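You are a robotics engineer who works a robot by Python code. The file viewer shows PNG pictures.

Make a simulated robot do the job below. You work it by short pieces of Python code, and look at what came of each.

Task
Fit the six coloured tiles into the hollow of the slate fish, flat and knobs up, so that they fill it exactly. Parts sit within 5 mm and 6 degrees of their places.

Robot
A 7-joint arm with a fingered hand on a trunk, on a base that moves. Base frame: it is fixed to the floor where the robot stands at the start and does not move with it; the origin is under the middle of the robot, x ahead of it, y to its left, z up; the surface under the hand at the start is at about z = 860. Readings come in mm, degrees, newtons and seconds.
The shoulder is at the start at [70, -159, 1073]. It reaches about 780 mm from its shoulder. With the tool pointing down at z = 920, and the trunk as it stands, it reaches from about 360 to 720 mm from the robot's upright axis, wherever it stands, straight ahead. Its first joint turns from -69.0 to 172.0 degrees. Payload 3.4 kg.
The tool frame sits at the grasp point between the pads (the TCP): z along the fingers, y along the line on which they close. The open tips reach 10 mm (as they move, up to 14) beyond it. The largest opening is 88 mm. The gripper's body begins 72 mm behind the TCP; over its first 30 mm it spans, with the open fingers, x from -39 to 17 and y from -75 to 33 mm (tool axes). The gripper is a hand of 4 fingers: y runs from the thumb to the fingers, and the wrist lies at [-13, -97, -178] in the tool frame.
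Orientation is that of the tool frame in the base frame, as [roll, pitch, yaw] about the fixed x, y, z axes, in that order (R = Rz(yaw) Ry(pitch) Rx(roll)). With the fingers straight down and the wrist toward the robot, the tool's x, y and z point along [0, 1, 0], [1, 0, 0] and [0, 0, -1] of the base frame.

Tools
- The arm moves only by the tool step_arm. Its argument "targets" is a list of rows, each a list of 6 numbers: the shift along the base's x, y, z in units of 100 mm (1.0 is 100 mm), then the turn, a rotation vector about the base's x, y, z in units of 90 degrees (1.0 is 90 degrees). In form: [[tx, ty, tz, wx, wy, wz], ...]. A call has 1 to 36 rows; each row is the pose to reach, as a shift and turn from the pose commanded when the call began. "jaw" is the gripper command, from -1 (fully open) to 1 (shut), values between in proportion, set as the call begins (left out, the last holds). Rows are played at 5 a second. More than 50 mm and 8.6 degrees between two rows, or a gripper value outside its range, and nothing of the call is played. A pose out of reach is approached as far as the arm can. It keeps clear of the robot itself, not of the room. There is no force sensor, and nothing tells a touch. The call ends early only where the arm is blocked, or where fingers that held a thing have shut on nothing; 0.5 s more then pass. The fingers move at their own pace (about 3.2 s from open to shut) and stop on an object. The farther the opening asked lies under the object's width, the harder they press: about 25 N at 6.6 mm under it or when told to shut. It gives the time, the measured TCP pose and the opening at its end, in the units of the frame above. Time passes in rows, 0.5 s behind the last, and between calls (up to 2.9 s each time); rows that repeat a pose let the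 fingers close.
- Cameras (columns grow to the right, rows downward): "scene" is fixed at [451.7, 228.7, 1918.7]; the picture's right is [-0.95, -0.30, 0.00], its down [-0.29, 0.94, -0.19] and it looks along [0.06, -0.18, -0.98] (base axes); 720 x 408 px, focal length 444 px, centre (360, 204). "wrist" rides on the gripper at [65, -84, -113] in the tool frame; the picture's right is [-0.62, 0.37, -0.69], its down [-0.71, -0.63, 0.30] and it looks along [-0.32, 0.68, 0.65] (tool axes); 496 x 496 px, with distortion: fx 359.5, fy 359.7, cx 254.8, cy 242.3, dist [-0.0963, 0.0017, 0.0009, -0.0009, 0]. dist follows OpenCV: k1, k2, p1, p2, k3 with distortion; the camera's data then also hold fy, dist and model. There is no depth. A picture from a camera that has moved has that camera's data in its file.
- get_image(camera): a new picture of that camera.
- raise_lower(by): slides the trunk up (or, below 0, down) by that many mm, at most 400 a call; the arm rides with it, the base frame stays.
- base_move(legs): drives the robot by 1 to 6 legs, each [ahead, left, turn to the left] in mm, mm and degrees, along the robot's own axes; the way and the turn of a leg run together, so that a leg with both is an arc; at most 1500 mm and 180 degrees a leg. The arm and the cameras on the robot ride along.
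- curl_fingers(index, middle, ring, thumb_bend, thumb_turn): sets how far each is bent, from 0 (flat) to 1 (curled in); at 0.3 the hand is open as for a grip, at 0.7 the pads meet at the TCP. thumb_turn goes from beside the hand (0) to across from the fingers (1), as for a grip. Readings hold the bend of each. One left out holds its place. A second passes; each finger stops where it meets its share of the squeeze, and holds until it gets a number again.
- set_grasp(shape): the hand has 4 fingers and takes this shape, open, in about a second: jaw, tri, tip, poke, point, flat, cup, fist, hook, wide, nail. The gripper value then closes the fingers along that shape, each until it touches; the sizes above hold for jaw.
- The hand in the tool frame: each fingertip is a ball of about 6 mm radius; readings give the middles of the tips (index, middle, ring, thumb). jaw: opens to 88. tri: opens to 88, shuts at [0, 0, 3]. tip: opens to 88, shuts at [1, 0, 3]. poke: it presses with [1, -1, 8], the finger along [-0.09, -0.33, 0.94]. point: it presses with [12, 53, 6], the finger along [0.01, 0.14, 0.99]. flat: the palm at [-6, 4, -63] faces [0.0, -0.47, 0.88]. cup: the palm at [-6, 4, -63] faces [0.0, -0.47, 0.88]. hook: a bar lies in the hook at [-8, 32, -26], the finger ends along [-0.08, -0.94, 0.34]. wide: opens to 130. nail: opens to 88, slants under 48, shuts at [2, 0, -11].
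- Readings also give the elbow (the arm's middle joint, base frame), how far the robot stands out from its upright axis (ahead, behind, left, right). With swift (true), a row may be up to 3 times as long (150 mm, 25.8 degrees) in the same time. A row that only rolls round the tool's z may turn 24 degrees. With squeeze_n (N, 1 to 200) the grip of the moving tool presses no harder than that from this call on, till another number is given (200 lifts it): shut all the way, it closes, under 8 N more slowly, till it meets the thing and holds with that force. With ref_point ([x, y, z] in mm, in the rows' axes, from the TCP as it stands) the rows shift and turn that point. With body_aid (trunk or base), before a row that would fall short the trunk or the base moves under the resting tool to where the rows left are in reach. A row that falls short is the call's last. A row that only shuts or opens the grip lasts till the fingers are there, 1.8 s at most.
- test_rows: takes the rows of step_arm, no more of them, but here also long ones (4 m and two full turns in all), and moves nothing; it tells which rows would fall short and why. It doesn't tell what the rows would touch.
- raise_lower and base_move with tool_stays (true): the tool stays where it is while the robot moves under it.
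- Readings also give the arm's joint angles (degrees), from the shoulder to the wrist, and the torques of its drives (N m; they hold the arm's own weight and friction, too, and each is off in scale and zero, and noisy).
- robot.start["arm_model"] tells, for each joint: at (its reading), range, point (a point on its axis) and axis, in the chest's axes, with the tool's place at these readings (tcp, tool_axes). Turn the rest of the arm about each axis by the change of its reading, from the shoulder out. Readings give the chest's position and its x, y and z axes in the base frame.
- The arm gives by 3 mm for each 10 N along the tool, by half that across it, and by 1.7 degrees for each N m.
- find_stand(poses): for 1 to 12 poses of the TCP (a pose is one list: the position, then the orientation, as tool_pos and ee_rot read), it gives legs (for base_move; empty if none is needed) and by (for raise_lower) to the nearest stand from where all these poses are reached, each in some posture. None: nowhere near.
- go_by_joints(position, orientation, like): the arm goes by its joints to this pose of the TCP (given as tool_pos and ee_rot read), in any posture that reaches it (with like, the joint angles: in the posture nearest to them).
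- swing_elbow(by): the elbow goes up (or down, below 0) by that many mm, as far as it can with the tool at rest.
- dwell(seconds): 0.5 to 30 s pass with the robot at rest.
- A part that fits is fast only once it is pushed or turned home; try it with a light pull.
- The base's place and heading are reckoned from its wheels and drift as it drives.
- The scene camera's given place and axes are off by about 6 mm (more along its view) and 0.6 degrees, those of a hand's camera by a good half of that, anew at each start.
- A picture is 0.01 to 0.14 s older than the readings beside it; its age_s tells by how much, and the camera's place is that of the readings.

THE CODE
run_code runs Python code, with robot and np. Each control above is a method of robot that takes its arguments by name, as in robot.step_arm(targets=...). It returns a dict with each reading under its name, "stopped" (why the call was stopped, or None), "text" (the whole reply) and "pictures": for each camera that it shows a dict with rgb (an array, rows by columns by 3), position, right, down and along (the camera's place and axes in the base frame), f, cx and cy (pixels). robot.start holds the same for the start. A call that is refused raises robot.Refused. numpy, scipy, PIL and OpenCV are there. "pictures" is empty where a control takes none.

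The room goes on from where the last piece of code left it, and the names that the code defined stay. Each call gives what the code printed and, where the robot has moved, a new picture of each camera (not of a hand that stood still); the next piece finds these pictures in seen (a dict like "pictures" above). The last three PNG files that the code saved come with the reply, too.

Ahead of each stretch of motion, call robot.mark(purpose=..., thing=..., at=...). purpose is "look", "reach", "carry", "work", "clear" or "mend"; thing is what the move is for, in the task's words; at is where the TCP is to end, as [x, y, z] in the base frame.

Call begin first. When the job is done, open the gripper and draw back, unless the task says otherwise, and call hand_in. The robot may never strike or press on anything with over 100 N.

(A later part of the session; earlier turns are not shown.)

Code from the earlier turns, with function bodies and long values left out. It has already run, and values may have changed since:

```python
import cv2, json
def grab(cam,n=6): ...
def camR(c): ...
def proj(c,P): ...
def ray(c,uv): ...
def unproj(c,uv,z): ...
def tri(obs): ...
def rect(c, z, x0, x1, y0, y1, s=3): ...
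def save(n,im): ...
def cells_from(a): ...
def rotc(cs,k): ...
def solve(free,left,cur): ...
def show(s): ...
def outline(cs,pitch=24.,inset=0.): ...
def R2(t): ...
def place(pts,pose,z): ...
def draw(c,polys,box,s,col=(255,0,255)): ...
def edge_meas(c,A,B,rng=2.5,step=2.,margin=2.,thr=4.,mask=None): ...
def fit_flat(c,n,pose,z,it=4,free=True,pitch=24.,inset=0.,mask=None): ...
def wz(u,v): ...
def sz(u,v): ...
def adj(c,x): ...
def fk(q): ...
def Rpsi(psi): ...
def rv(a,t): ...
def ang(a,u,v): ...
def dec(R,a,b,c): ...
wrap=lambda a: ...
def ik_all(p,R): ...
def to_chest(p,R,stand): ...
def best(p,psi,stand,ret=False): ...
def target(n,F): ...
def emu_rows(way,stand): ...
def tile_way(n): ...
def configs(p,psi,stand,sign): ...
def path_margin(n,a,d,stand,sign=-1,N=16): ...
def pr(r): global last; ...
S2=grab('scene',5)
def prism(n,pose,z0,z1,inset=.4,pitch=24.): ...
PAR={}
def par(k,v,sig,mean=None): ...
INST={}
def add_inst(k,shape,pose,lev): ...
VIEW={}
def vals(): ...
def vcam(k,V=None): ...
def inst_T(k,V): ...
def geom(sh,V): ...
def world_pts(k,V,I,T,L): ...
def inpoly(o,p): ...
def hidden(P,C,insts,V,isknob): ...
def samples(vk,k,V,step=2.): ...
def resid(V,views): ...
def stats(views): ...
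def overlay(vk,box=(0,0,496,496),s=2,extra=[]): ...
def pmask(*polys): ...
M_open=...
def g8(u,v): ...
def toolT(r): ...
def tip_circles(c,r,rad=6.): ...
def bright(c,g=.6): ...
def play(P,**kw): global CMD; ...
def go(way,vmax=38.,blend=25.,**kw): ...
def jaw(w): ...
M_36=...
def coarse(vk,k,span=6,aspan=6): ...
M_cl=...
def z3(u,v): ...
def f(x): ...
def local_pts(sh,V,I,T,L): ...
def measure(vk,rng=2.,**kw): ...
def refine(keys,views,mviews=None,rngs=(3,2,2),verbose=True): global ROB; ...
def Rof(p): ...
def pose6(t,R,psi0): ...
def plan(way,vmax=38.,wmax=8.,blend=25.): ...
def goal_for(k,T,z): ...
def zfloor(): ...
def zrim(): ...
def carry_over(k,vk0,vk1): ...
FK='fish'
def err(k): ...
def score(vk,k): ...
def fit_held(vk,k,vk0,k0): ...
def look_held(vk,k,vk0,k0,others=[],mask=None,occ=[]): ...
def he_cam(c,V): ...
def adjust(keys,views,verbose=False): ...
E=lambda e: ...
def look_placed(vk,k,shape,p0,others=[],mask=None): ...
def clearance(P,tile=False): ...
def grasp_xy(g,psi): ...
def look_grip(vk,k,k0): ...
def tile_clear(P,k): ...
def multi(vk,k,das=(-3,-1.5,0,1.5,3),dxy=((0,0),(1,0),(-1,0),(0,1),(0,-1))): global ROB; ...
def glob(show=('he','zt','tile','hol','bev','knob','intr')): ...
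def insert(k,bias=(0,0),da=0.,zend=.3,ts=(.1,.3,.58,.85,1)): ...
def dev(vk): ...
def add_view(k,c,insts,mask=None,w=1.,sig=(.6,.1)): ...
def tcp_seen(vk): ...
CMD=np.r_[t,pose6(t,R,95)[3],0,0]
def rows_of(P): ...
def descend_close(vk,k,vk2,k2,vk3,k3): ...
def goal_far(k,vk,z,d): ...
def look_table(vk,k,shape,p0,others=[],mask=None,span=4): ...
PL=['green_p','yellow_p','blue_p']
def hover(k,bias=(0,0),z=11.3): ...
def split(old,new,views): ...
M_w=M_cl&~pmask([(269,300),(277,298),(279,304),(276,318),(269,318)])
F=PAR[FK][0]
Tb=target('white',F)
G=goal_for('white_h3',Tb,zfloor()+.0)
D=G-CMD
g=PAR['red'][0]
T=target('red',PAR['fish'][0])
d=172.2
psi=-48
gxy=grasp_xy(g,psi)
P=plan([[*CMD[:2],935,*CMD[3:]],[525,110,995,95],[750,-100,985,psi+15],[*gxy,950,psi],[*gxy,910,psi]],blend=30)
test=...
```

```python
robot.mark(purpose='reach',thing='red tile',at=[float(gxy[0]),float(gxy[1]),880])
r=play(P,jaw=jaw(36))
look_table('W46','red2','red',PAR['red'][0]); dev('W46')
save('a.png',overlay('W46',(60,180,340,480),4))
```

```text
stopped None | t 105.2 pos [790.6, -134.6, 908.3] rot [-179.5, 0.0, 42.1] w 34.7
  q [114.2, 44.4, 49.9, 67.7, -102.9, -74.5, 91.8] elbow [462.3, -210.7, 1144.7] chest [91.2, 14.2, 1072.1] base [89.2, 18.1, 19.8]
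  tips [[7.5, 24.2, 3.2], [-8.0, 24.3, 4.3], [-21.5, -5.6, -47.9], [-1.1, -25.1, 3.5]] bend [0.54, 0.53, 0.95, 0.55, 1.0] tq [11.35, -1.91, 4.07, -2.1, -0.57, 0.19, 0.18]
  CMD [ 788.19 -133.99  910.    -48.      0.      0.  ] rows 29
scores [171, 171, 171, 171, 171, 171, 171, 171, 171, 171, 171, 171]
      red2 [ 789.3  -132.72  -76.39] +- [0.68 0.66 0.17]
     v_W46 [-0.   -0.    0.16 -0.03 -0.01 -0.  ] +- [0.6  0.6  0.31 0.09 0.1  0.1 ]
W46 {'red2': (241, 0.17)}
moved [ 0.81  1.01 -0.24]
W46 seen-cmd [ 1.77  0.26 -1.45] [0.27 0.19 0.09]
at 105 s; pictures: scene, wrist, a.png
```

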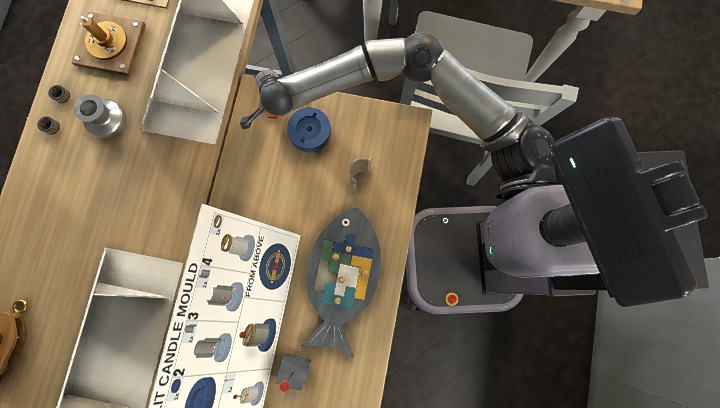

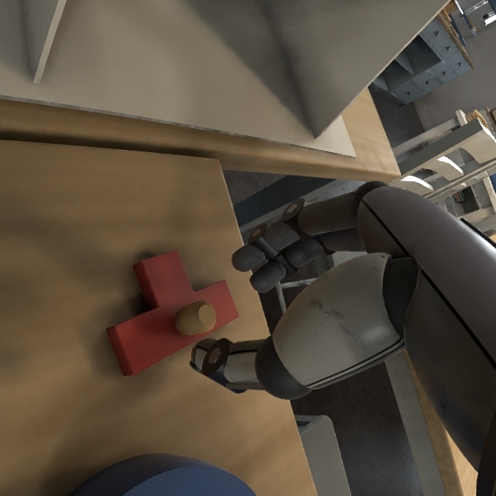

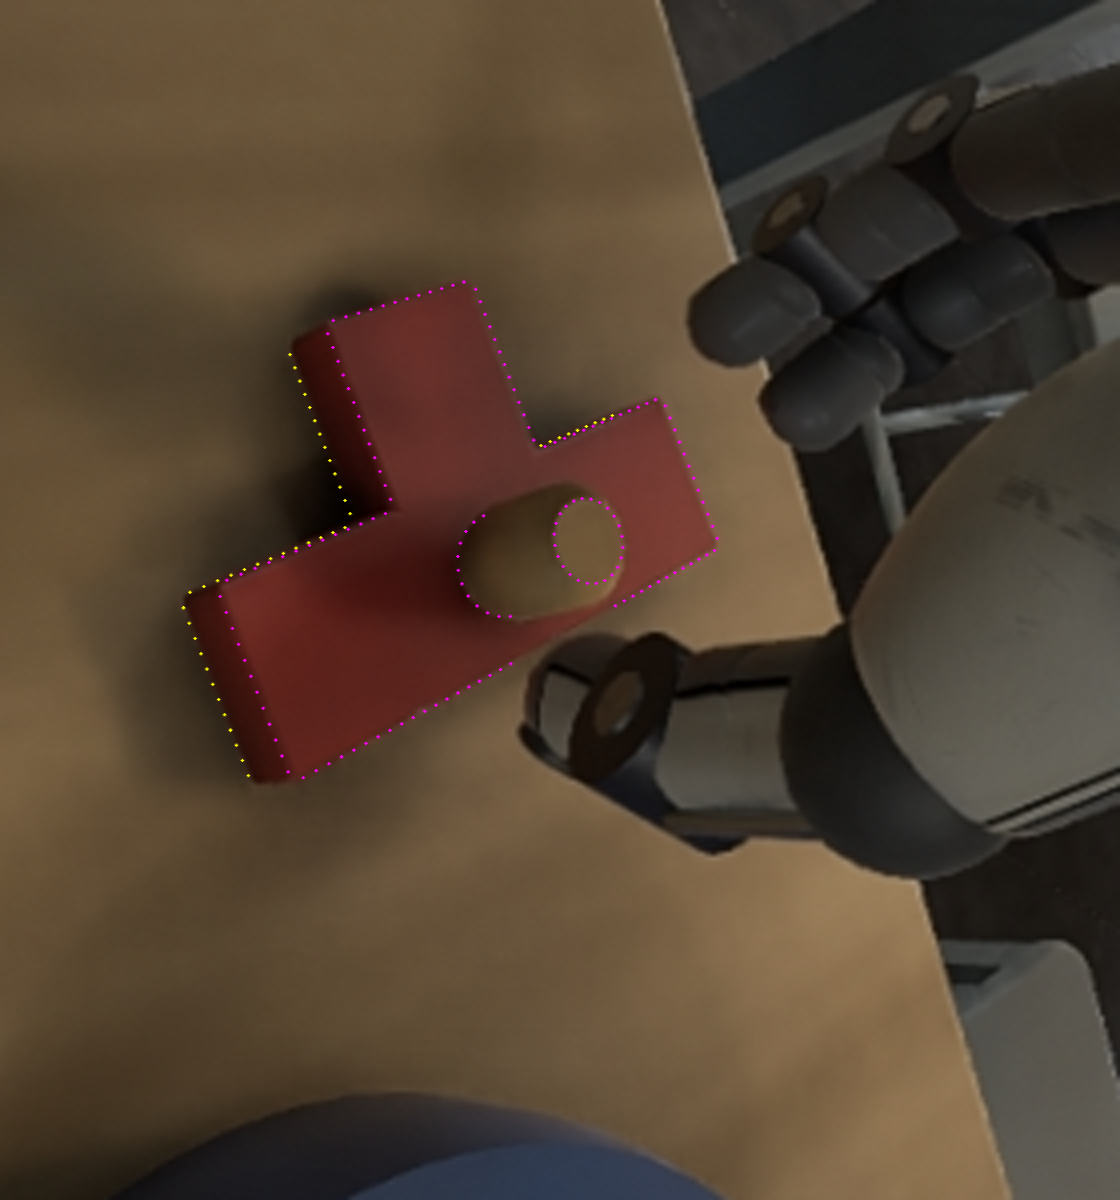

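```python
descend_close('W46','red2','W47','red3','W48','red_g')
G=goal_far('red_g','W48',zfloor()+18,172); G[:2]+=[.2,-1.]; print(G)
P=plan([[*CMD[:2],935,psi],[745,-90,1000,psi+15],[555,100,1005,G[3]-35],[*(G[:2]+[2,-30]),970,G[3]-4],[*G[:2],940,*G[3:]],G],blend=25); print(len(P),clearance(np.r_[P,[G-[0,0,19,0,0,0]]]),tile_clear(P,'red_g'))
print(robot.test_rows(targets=rows_of(P))['text'])
```

```text
stopped None | t 106.5 pos [788.6, -133.2, 880.5] rot [-179.7, -0.1, 42.2] w 27.8
  q [111.8, 44.0, 48.5, 68.2, -103.6, -71.8, 94.4] elbow [466.8, -208.3, 1137.0] chest [91.2, 14.2, 1072.1] base [89.2, 18.1, 19.8]
  tips [[6.3, 19.9, 2.7], [-7.6, 20.0, 3.2], [-21.3, -5.5, -45.6], [0.4, -21.0, 3.6]] bend [0.58, 0.58, 0.95, 0.58, 1.0] tq [11.16, -1.63, 3.93, -2.0, -0.55, 0.15, 0.19]
  CMD [ 786.83 -132.66  882.25  -48.      0.      0.  ] rows 5
scores [116, 116, 116, 116, 116, 116, 116, 116, 116, 116, 116, 116]
      red3 [ 788.17 -131.99  -76.34] +- [0.67 0.66 0.19]
     v_W47 [ 0.   -0.   -0.22 -0.   -0.02  0.  ] +- [0.6  0.6  0.28 0.1  0.1  0.1 ]
W47 {'red3': (160, 0.18)}
moved [-1.13  0.73  0.05]
knob in tool [ 0.16  0.58 12.87]
stopped None | t 108.0 pos [788.5, -133.3, 880.3] rot [-179.6, 0.0, 42.1] w 9.7
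  q [111.8, 44.1, 48.5, 68.2, -103.6, -71.8, 94.4] elbow [466.8, -208.3, 1137.0] chest [91.2, 14.2, 1072.1] base [89.2, 18.1, 19.8]
  tips [[7.9, 8.7, 2.3], [-6.7, 9.0, 3.4], [-21.0, -5.4, -50.9], [-0.5, -11.2, 2.3]] bend [0.68, 0.68, 0.98, 0.65, 1.0] tq [11.59, -2.29, 4.2, -2.44, -0.5, 0.09, 0.15]
  CMD [ 786.83 -132.66  882.25  -48.      0.      0.  ] rows 1
scores [123, 122, 122, 122, 122, 122, 121, 121, 121, 121, 121, 120]
     red_g [ 787.54 -131.45  -75.27  858.99    1.9     0.68] +- [0.18 0.29 0.37 0.41 0.56 0.62]
W48 {'red_g': (169, 0.21)}
[537.3  236.06 908.43 123.28   1.98   0.39]
28 {'shell': (53, 'tips', [573.0, 82.0, 1005.0, 77.0]), 'base': (17, 'tips', [787.0, -133.0, 891.0, -48.0]), 'sign': (31, 'fing', [537.0, 236.0, 889.0, 123.0]), 'side': (55, 'fing', [537.0, 236.0, 889.0, 123.0])} {'shell': 48, 'base': 34, 'sign': 63, 'side': 77}
every row is in reach
fingertips at the last pose, as now bent (base frame): [[528.0, 239.0, 905.0], [540.0, 247.0, 906.0], [560.0, 240.0, 958.0], [545.0, 226.0, 906.0]]
at 108 s; pictures: scene, wrist, a.png
```

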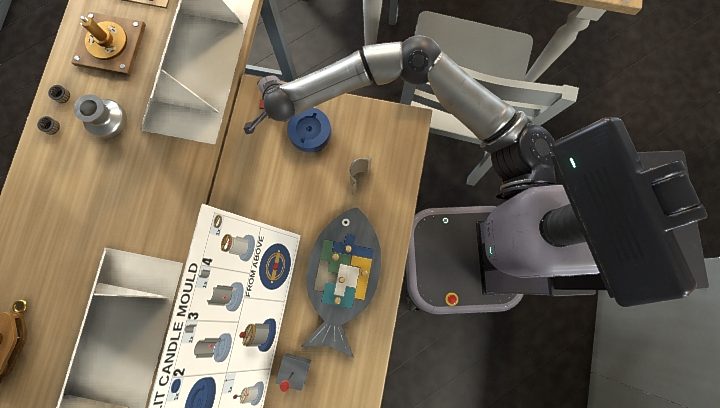

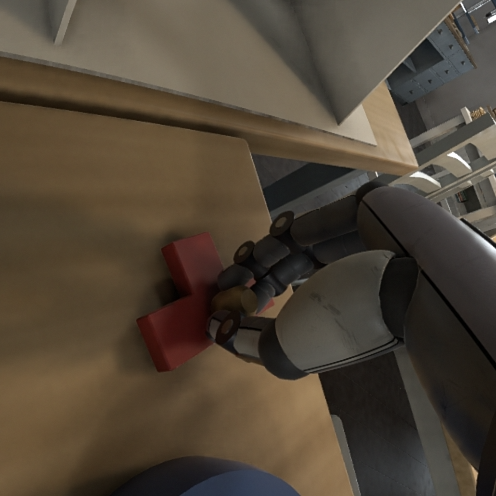

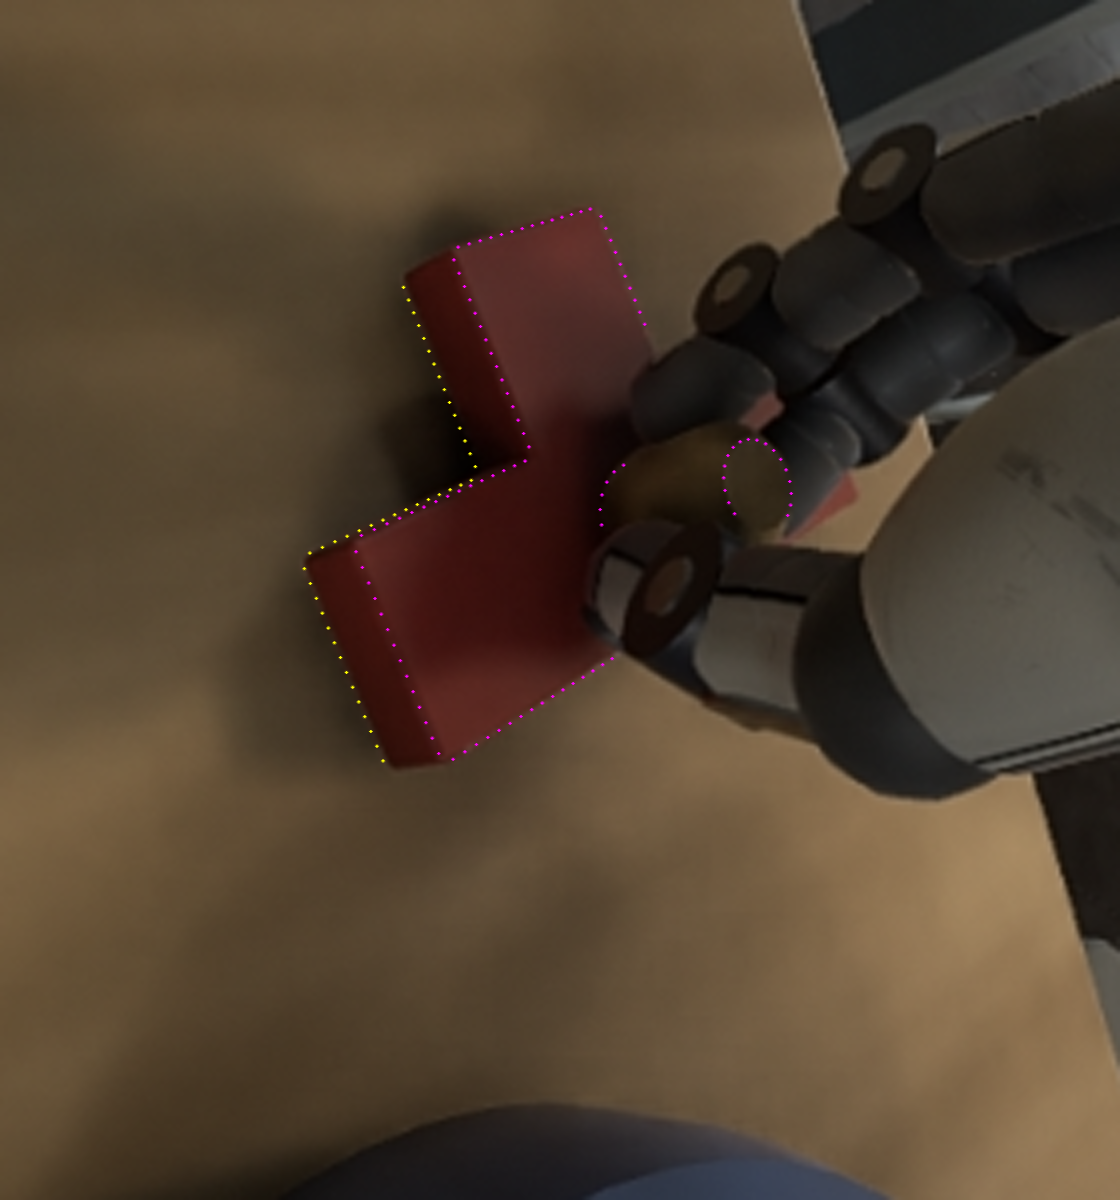

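```python
robot.mark(purpose='carry',thing='red tile',at=[float(G[0]),float(G[1]),890])
r=play(P)
look_held('W49','red_h','W48','red_g',others=PL); dev('W49')
save('a.png',overlay('W49',(60,190,340,460),4))
```

```text
stopped None | t 114.2 pos [538.2, 236.9, 907.5] rot [178.4, 1.0, -147.2] w 9.4
  q [98.9, 26.0, 78.9, 80.2, -48.2, -60.9, -60.7] elbow [488.7, -112.3, 1105.5] chest [91.6, 16.1, 1072.3] base [89.2, 18.1, 19.8]
  tips [[7.0, 9.6, 3.8], [-8.1, 9.5, 3.1], [-21.4, -4.5, -55.2], [-0.5, -11.2, 2.3]] bend [0.67, 0.68, 1.0, 0.65, 1.0] tq [11.72, -0.27, 5.42, -0.68, 0.24, 0.39, 0.15]
  CMD [537.3  236.06 908.43 123.28   1.98   0.39] rows 28
pred [536.46 238.48  95.59 886.1    0.24   0.05]
scores [139, 139, 139, 139, 139, 139, 139, 138, 137, 137, 137, 137]
     red_h [537.36 238.32  93.06 887.12   1.86  -1.83] +- [0.12 0.25 0.22 0.33 0.49 0.49]
     v_W49 [ 0.03 -0.25  0.56 -0.03 -0.01  0.  ] +- [0.16 0.12 0.11 0.05 0.06 0.03]
W49 {'red_h': (189, 0.2), 'fish': (74, 0.36), 'green_q': (277, 0.16), 'yellow_q': (236, 0.23), 'blue_p': (96, 0.34), 'teal_p': (150, 0.21), 'white_p': (194, 0.11)}
red_h err in fish axes [-0.82  0.59] ang -2.94 z over floor 19.09 tilt [ 1.86 -1.83]
in tool [-0.94 -0.7  22.54]
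W49 seen-cmd [-0.58  1.94  0.05] [-0.13 -0.22 -0.26]
at 114 s; pictures: scene, wrist, a.png
```

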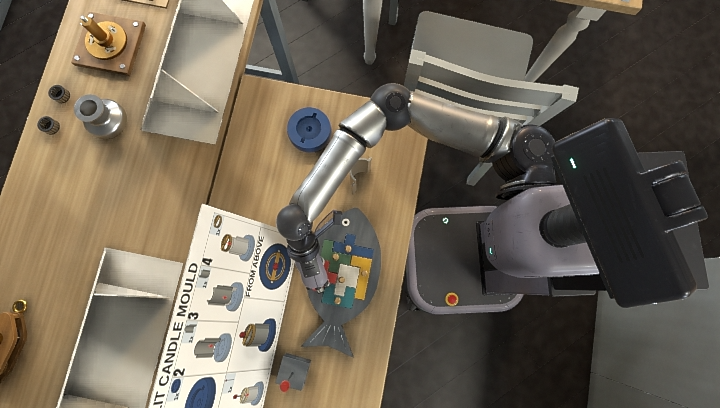

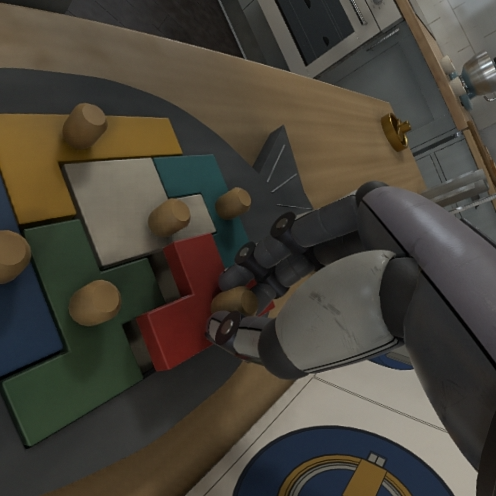

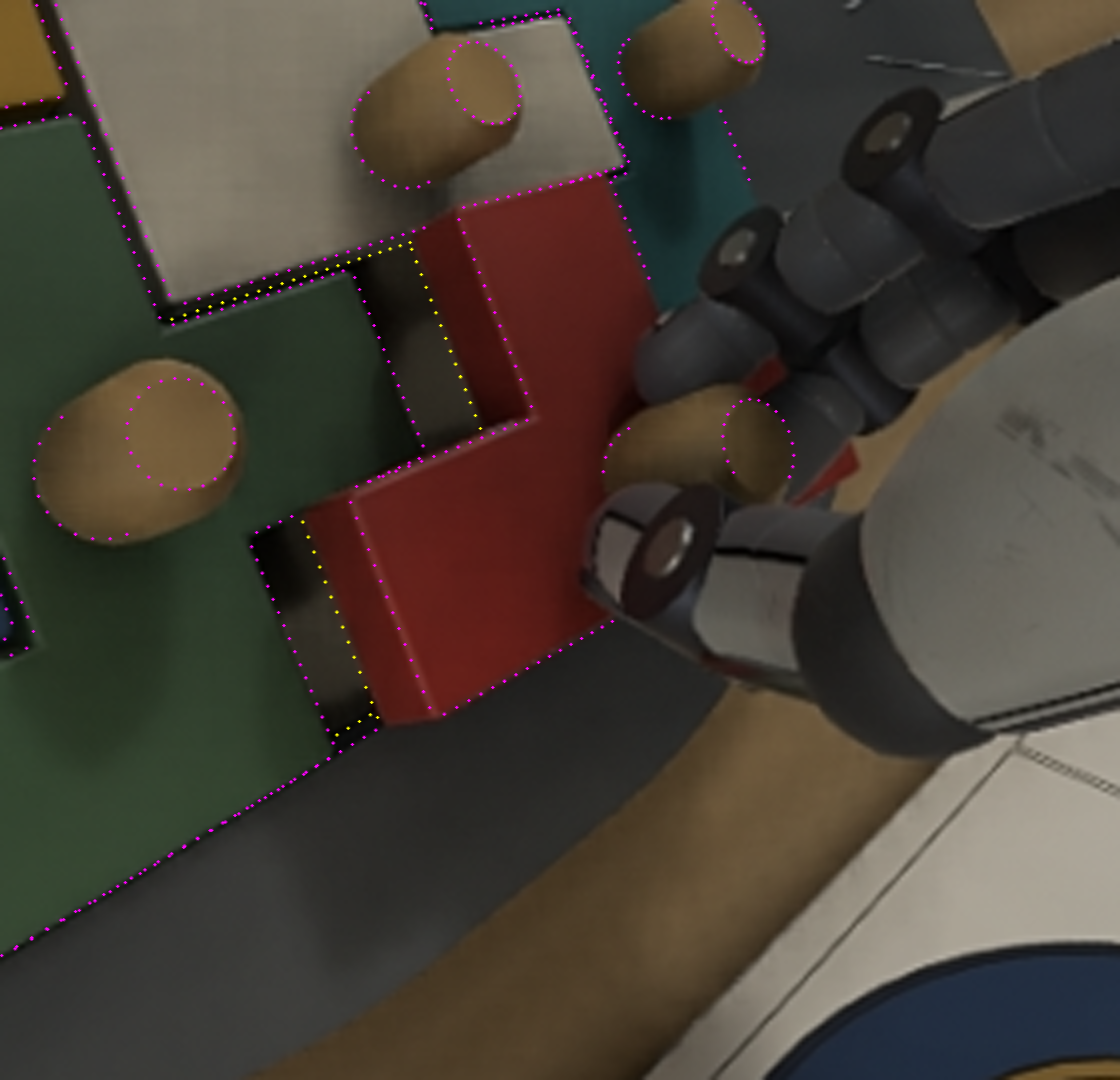

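```python
M_r=M_cl&~pmask([(271,301),(277,299),(279,306),(263,317),(260,313)])
VIEW['W49']['mask']=M_r; multi('W49','red_h'); glob(('he',))
for k in PL+['red_h']: err(k)
r=hover('red_h',(.05,0),11.8)
look_held('W50','red_h2','W49','red_h',others=PL,mask=M_r); dev('W50')
save('a.png',overlay('W50',(100,210,320,410),5))
```

```text
scores [140, 139, 139, 138, 138, 138, 138, 138, 138, 138, 138, 138]
he [ 0.61  0.52 -0.93 -0.19 -0.36 -0.01]; fish [491.65 208.52 -84.02]; 
green_q err in fish axes [-0.34  0.36] ang -0.03
yellow_q err in fish axes [-0.04 -0.7 ] ang -0.06
blue_p err in fish axes [-0.4 -0.4] ang -0.89
teal_p err in fish axes [-0.69 -0.6 ] ang -0.11
white_p err in fish axes [-1.25 -0.62] ang 0.24
red_h err in fish axes [-0.76  0.6 ] ang -3.02 z over floor 18.96 tilt [ 1.38 -1.55]
stopped None | t 115.1 pos [540.4, 235.8, 901.3] rot [178.7, -1.0, -143.9] w 9.4
  q [97.6, 23.8, 79.2, 76.1, -46.7, -65.0, -64.4] elbow [486.9, -103.5, 1104.3] chest [91.6, 16.2, 1072.3] base [89.2, 18.1, 19.8]
  tips [[7.0, 9.6, 3.8], [-8.1, 9.5, 3.1], [-21.4, -4.5, -55.2], [-0.5, -11.2, 2.3]] bend [0.67, 0.68, 1.0, 0.65, 1.0] tq [12.06, -0.16, 5.35, -1.1, 0.33, 0.18, 0.11]
  CMD [537.45 235.75 901.31 126.26   0.5    1.97] rows 3
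pred [537.46 236.85  96.13 880.2    0.09  -0.17]
scores [152, 152, 152, 152, 152, 152, 152, 152, 152, 152, 152, 152]
    red_h2 [536.69 236.77  97.61 880.04  -0.25   1.76] +- [0.08 0.23 0.16 0.28 0.31 0.31]
     v_W50 [ 0.8   0.23  0.65 -0.02 -0.03  0.04] +- [0.15 0.11 0.12 0.05 0.05 0.02]
W50 {'red_h2': (183, 0.11), 'fish': (69, 0.41), 'green_q': (313, 0.19), 'yellow_q': (266, 0.17), 'blue_p': (113, 0.38), 'teal_p': (154, 0.23), 'white_p': (229, 0.12)}
red_h2 err in fish axes [ 0.61 -0.26] ang 1.62 z over floor 12.05 tilt [-0.25  1.76]
in tool [-0.42 -0.47 22.63]
W50 seen-cmd [-0.21  1.39  0.39] [-0.04 -0.41 -0.11]
at 115 s; pictures: scene, wrist, a.png
```

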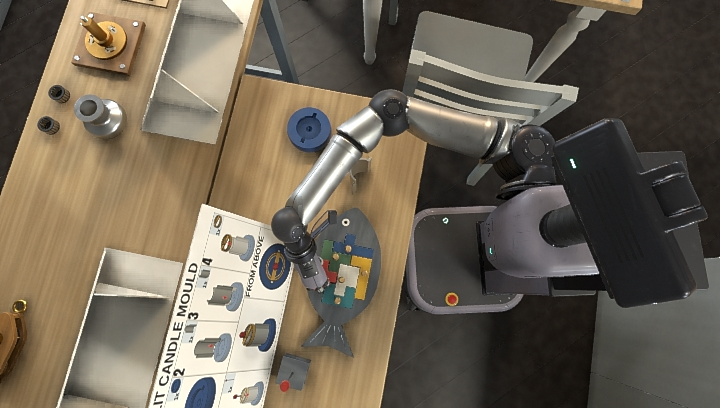

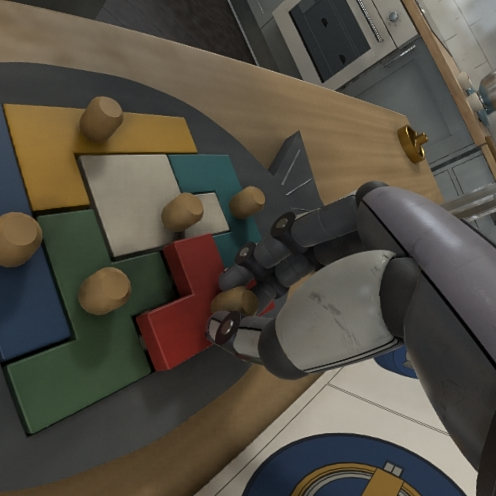

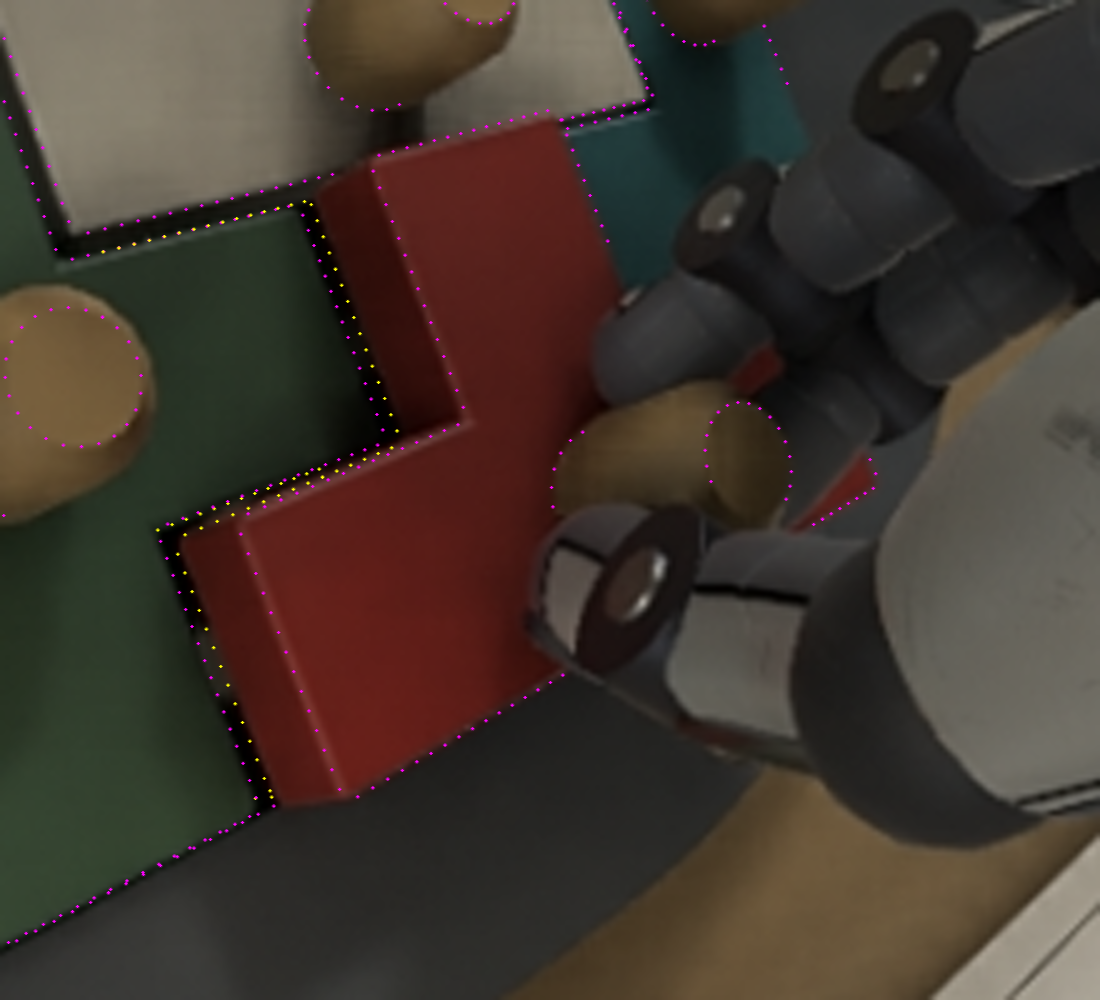

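```python
print('old',score('W49','red_h'),PAR['red_h'][0]); old=PAR['red_h'][0].copy()
PAR['red_h'][0]=np.array(carry_over('red_h2','W50','W49')); print(PAR['red_h'][0]); refine(['red_h'],['W49'],rngs=(1.5,1.5,2)); print('new',score('W49','red_h')); stats(['W49'])
def red_only(c): 
    q=dict(c); return bright(q,.6)
def ov(vk,k):
    c=vcam(vk); return draw(bright(c,.6),[],(128,225,288,378),5)
save('a.png',np.hstack([ov('W49','red_h'),ov('W50','red_h2')]))
def rmap(vk):
    x=VIEW[vk]['c']['rgb']; return np.clip((x[...,0]-1.6*x[...,1])/12,0,1)
a,b=rmap('W49'),rmap('W50'); save('b.png',cv2.resize(np.stack([a,b,b],-1)[225:378,128:288]*255,None,fx=6,fy=6,interpolation=cv2.INTER_CUBIC))
```

```text
old 136.76484395848172 [537.4  238.21  92.97 886.94   1.38  -1.55]
[536.64 238.18  94.46 886.75   1.15   0.39]
     red_h [536.87 239.51  94.58 885.25   2.07   1.08] +- [0.07 0.24 0.18 0.27 0.33 0.38]
new 135.3311498320615
W49 {'red_h': (183, 0.19), 'fish': (73, 0.33), 'green_q': (280, 0.15), 'yellow_q': (236, 0.21), 'blue_p': (96, 0.42), 'teal_p': (149, 0.21), 'white_p': (194, 0.1)}
at 115 s; pictures: a.png, b.png
```

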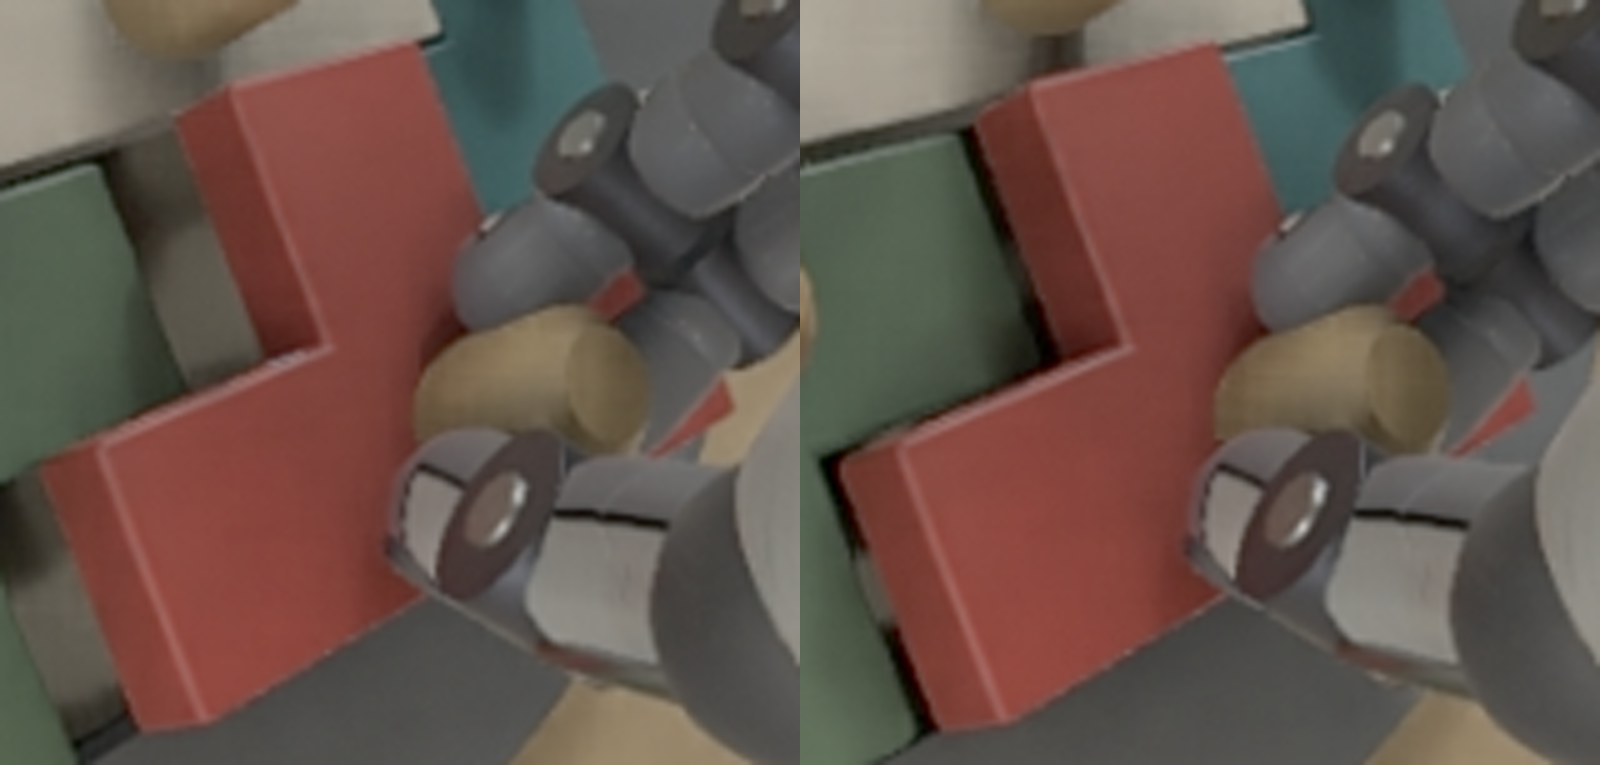

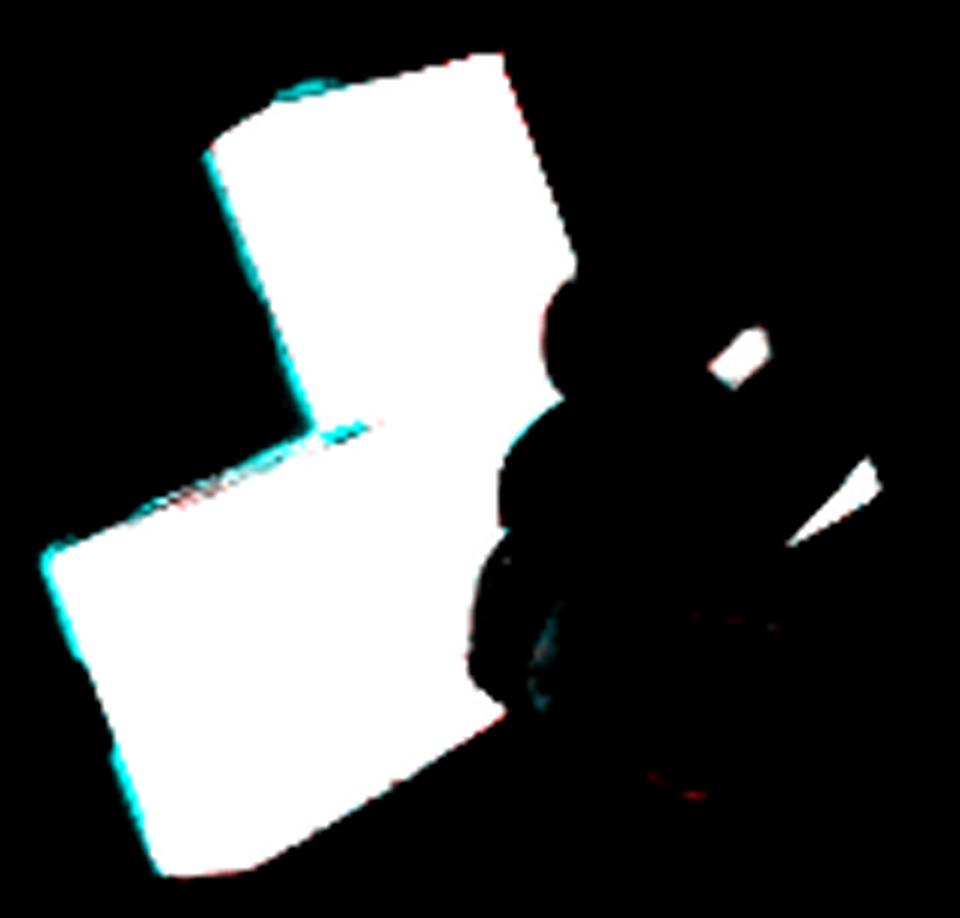

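```python
PAR['red_h2'][1][3]=879.55; PAR['red_h2'][2][3]=.12; refine(['red_h2'],['W50'],rngs=(1.5,1.5)); err('red_h2')
r=insert('red_h2',(0,.05),zend=5.5,ts=(.05,.2,.6,1))
look_held('W51','red_h3','W50','red_h2',others=PL,mask=M_r); dev('W51')
save('a.png',overlay('W51',(100,210,320,410),5))
```

```text
red_h2 [536.66 237.09  97.68 879.61  -0.07   2.03] +- [0.07 0.14 0.15 0.11 0.3  0.29]
red_h2 err in fish axes [ 0.28 -0.25] ang 1.7 z over floor 11.62 tilt [-0.07  2.03]
stopped None | t 116.2 pos [538.8, 236.0, 894.6] rot [179.7, 0.5, -145.5] w 9.4
  q [98.2, 24.6, 77.8, 78.7, -48.5, -61.8, -62.3] elbow [487.9, -109.8, 1106.0] chest [91.6, 16.1, 1072.3] base [89.2, 18.1, 19.8]
  tips [[7.0, 9.6, 3.8], [-8.1, 9.5, 3.1], [-21.4, -4.5, -55.2], [-0.5, -11.2, 2.3]] bend [0.67, 0.68, 1.0, 0.65, 1.0] tq [11.97, -0.12, 5.52, -1.19, 0.26, 0.37, 0.12]
  CMD [536.91 236.03 895.2  124.57   0.57  -0.08] rows 4
pred [537.16 237.3   96.1  873.56  -0.14   0.2 ]
scores [122, 122, 119, 119, 119, 119, 119, 119, 119, 110, 107, 104]
    red_h3 [537.23 236.82  95.78 874.21  -0.34  -0.31] +- [0.08 0.28 0.19 0.28 0.33 0.37]
     v_W51 [-0.02  0.06  0.3  -0.05 -0.06  0.01] +- [0.14 0.1  0.1  0.04 0.05 0.02]
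W51 {'red_h3': (141, 0.1), 'fish': (74, 0.27), 'green_q': (300, 0.18), 'yellow_q': (271, 0.18), 'blue_p': (139, 0.37), 'teal_p': (162, 0.22), 'white_p': (270, 0.16)}
red_h3 err in fish axes [0.61 0.28] ang -0.21 z over floor 6.23 tilt [-0.34 -0.31]
in tool [ 0.39 -0.51 22.67]
W51 seen-cmd [0.13 1.36 0.45] [-0.19 -0.2  -0.  ]
at 116 s; pictures: scene, wrist, a.png
```

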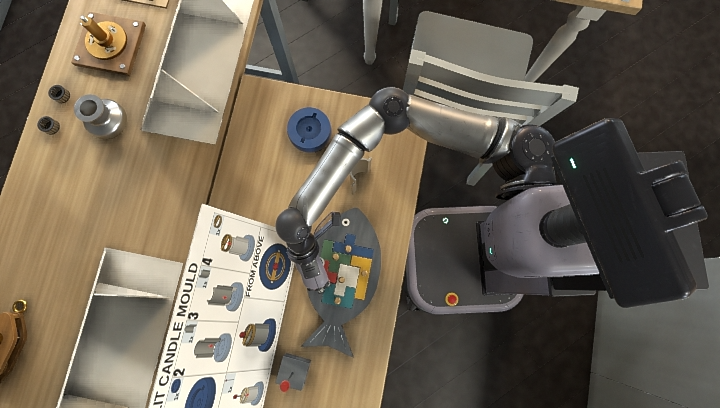

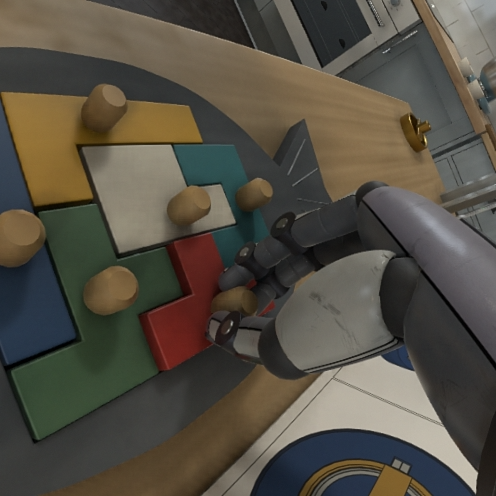

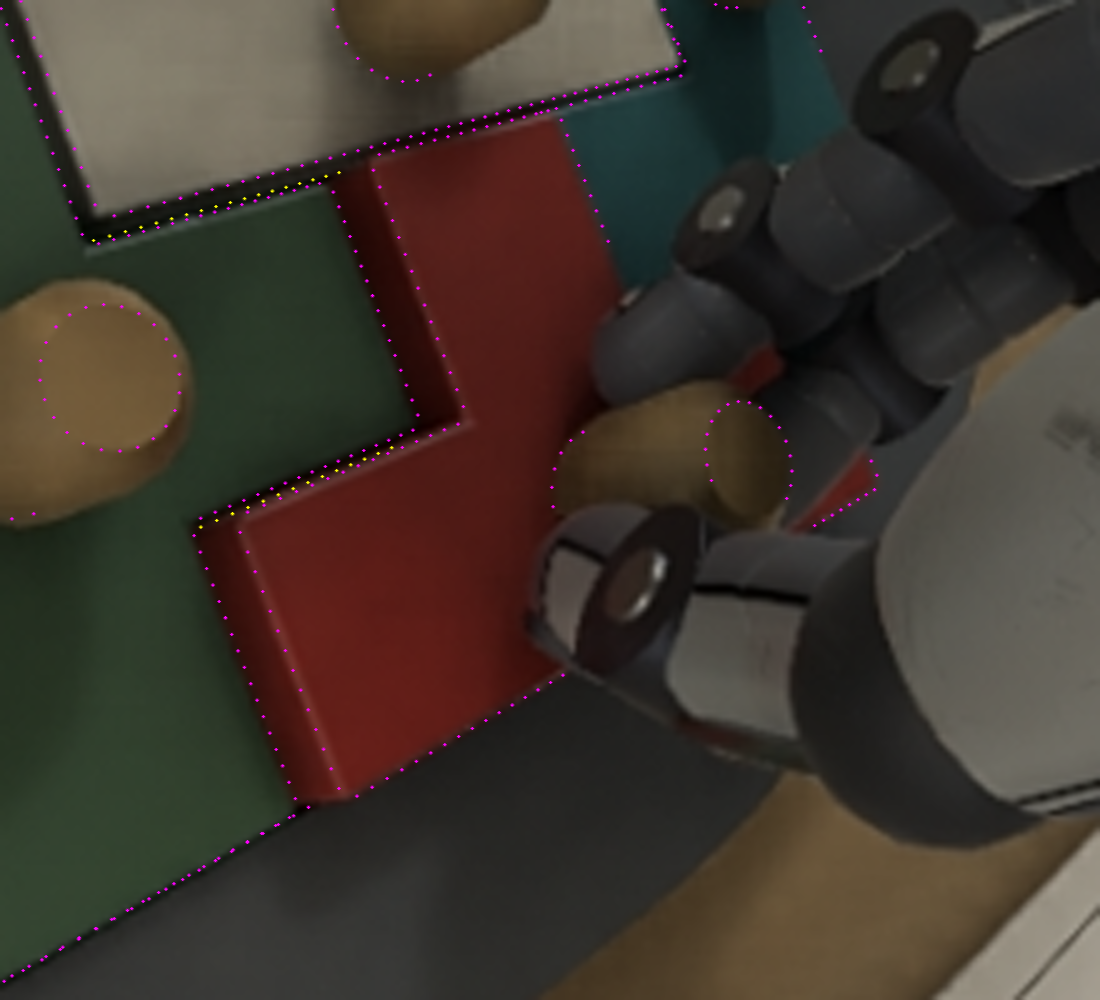

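```python
G=CMD+[0,0,-5.9,0,0,0]
r=play(np.array([CMD+(G-CMD)*t for t in (.35,.75,1)]))
look_held('W52','red_h4','W51','red_h3',others=PL,mask=M_r); dev('W52')
save('a.png',overlay('W52',(100,210,320,410),5))
```

```text
stopped None | t 117.2 pos [540.6, 235.1, 890.0] rot [179.7, 0.5, -145.5] w 9.4
  q [97.7, 24.6, 77.5, 78.7, -48.6, -61.2, -62.7] elbow [487.9, -103.7, 1101.5] chest [91.6, 16.1, 1072.3] base [89.2, 18.1, 19.8]
  tips [[7.0, 9.6, 3.8], [-8.1, 9.5, 3.1], [-21.4, -4.5, -55.2], [-0.5, -11.2, 2.3]] bend [0.67, 0.68, 1.0, 0.65, 1.0] tq [11.77, -0.13, 5.47, -1.09, 0.25, 0.33, 0.12]
  CMD [536.91 236.03 889.3  124.57   0.57  -0.08] rows 3
pred [537.13 236.73  95.83 868.54  -0.35  -0.28]
scores [128, 128, 128, 128, 128, 127, 127, 124, 117, 116, 106, 102]
    red_h4 [537.12 237.24  95.8  868.12  -0.03   0.09] +- [0.07 0.26 0.16 0.26 0.32 0.37]
     v_W52 [-0.32 -0.15  0.   -0.11 -0.03  0.06] +- [0.13 0.09 0.09 0.04 0.05 0.02]
W52 {'red_h4': (144, 0.09), 'fish': (118, 0.39), 'green_q': (310, 0.2), 'yellow_q': (283, 0.21), 'blue_p': (158, 0.39), 'teal_p': (174, 0.2), 'white_p': (299, 0.21)}
red_h4 err in fish axes [0.18 0.22] ang -0.18 z over floor 0.13 tilt [-0.03  0.09]
in tool [ 0.17 -0.01 23.18]
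W52 seen-cmd [0.07 1.23 0.74] [-0.2  -0.2   0.03]
at 117 s; pictures: scene, wrist, a.png
```

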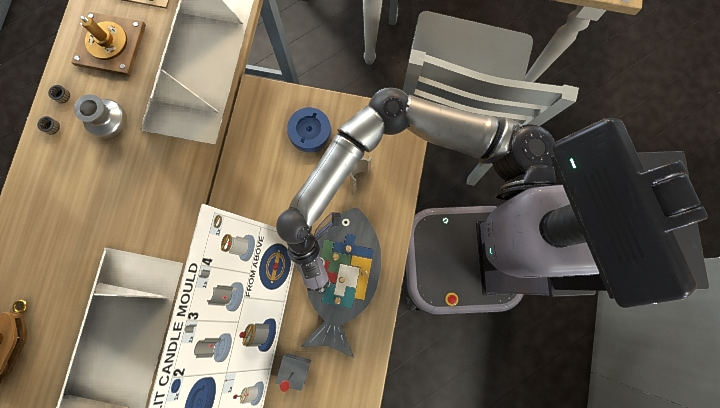

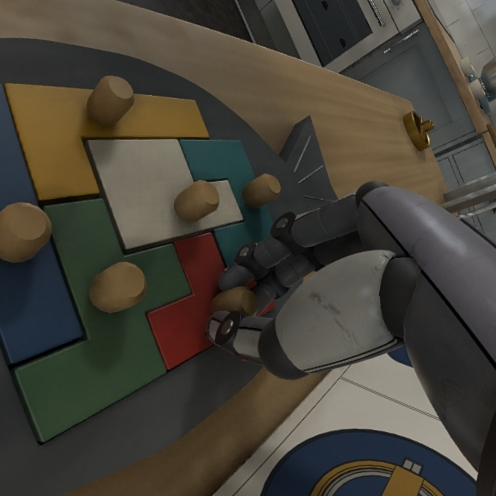

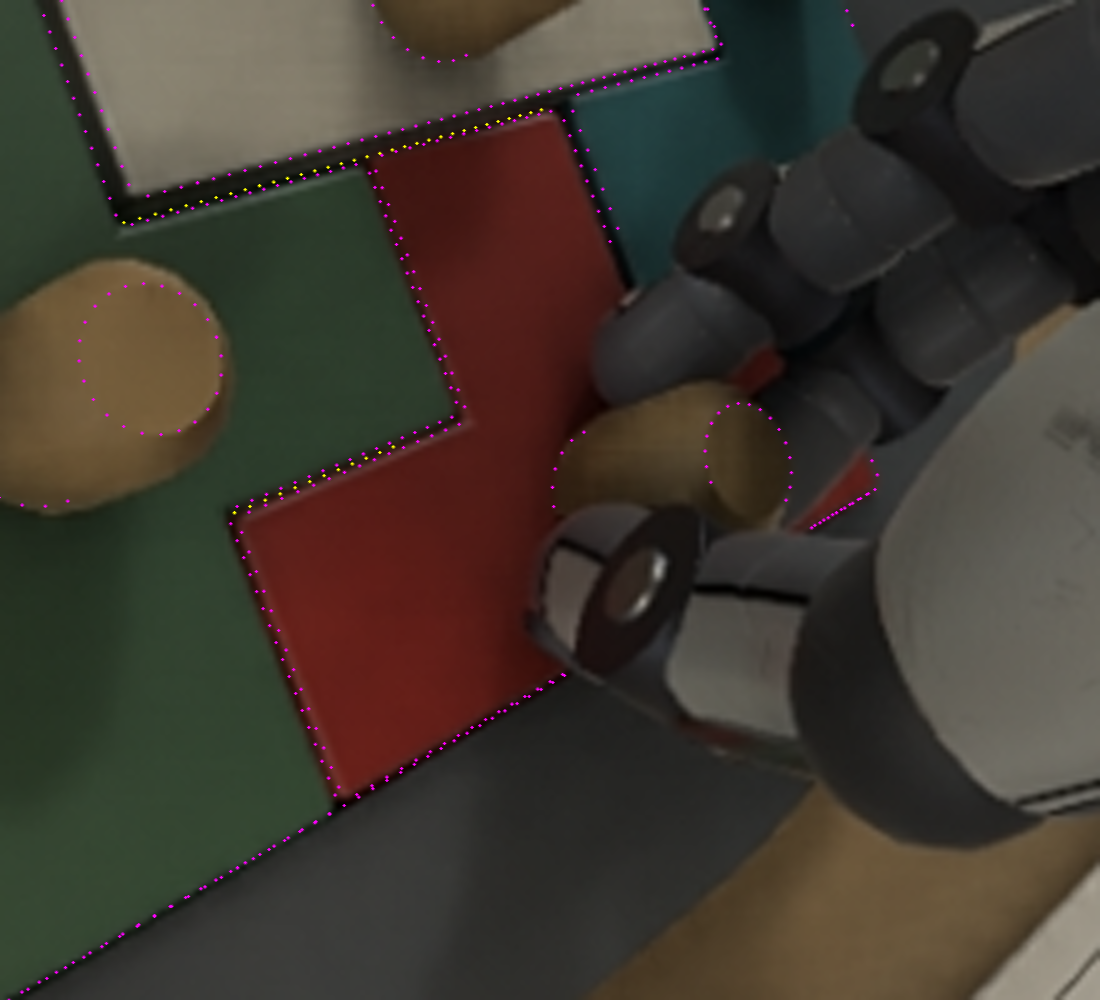

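```python
robot.mark(purpose='clear',thing='red tile',at=[510,165,1010])
r=play(np.array([CMD]),jaw=jaw(28))
P=plan([[*CMD[:2],935,*CMD[3:]],[510,165,1010,110]],blend=25); print(clearance(P))
r=play(P,jaw=-1)
W=grab('wrist',6); SF=grab('scene',4)
add_inst('red_p','red',PAR['red_h4'][0][:3],'floor'); PL.append('red_p')
add_view('WF',W,[FK]+PL,M_open|M_36); refine(['v_WF'],['WF'],rngs=(3,2,2),verbose=False)
fin=[]
for k in PL:
    n=INST[k][0]+'_f'; add_inst(n,INST[k][0],[*PAR[k][0],zfloor(),0,0],'free'); PAR[n][2][3]=3; fin.append(n)
VIEW['WF']['insts']=[FK]+fin; refine(fin,['WF'],rngs=(2,2),verbose=False); stats(['WF'])
for k in fin: err(k)
save('a.png',draw(bright(W,.75),[],(0,130,280,440),4))
save('b.png',cv2.resize(np.hstack([S2['rgb'][70:408,190:440],SF['rgb'][70:408,190:440]]),None,fx=3,fy=3,interpolation=cv2.INTER_CUBIC))
```

```text
stopped None | t 118.7 pos [540.5, 235.1, 889.8] rot [179.7, 0.5, -145.5] w 28.2
  q [97.7, 24.6, 77.5, 78.7, -48.6, -61.2, -62.7] elbow [488.6, -106.2, 1102.3] chest [91.6, 16.1, 1072.3] base [89.2, 18.1, 19.8]
  tips [[6.5, 19.7, 2.5], [-7.9, 19.7, 3.2], [-21.3, -5.4, -47.1], [-0.6, -20.7, 1.5]] bend [0.57, 0.57, 0.95, 0.57, 1.0] tq [12.37, 0.43, 5.61, -0.87, 0.27, 0.25, 0.15]
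  CMD [536.91 236.03 889.3  124.57   0.57  -0.08] rows 1
{'shell': (93, 'cam', [537.0, 236.0, 898.0, 125.0]), 'base': (219, 'cam', [537.0, 236.0, 898.0, 125.0]), 'sign': (35, 'fing', [537.0, 236.0, 898.0, 125.0]), 'side': (61, 'fing', [537.0, 236.0, 898.0, 125.0])}
stopped None | t 120.7 pos [513.2, 163.0, 1010.8] rot [-179.8, 0.0, -160.1] w 80.7
  q [115.6, 42.5, 78.4, 100.2, -48.6, -62.7, -38.7] elbow [460.8, -197.7, 1165.6] chest [90.3, 14.7, 1073.9] base [89.2, 18.1, 19.8]
  tips [[7.8, 49.6, 2.3], [-8.7, 49.4, 2.3], [-21.6, -5.6, -46.1], [-0.5, -49.7, 0.6]] bend [0.31, 0.3, 0.95, 0.34, 0.97] tq [9.44, -0.38, 5.82, -2.05, 0.25, 0.35, 0.14]
  CMD [ 510.  165. 1010.  110.    0.    0.] rows 7
WF {'fish': (162, 0.15), 'green_f': (155, 0.26), 'yellow_f': (183, 0.19), 'blue_f': (188, 0.14), 'teal_f': (114, 0.12), 'white_f': (150, 0.08), 'red_f': (112, 0.1)}
green_f err in fish axes [-0.68 -0.  ] ang 0.14 z over floor 0.28 tilt [0.84 0.79]
yellow_f err in fish axes [ 0.74 -0.41] ang -0.12 z over floor 0.93 tilt [ 0.12 -1.48]
blue_f err in fish axes [-1.27 -0.46] ang 0.05 z over floor 0.47 tilt [3.77 0.16]
teal_f err in fish axes [-0.39 -0.64] ang 0.37 z over floor 0.26 tilt [0.89 0.82]
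white_f err in fish axes [-1.06 -0.57] ang 0.17 z over floor 0.21 tilt [-0.28 -0.41]
red_f err in fish axes [-0.04  0.13] ang -0.16 z over floor -0.38 tilt [-0.06  0.1 ]
at 122 s; pictures: scene, wrist, a.png, b.png
```

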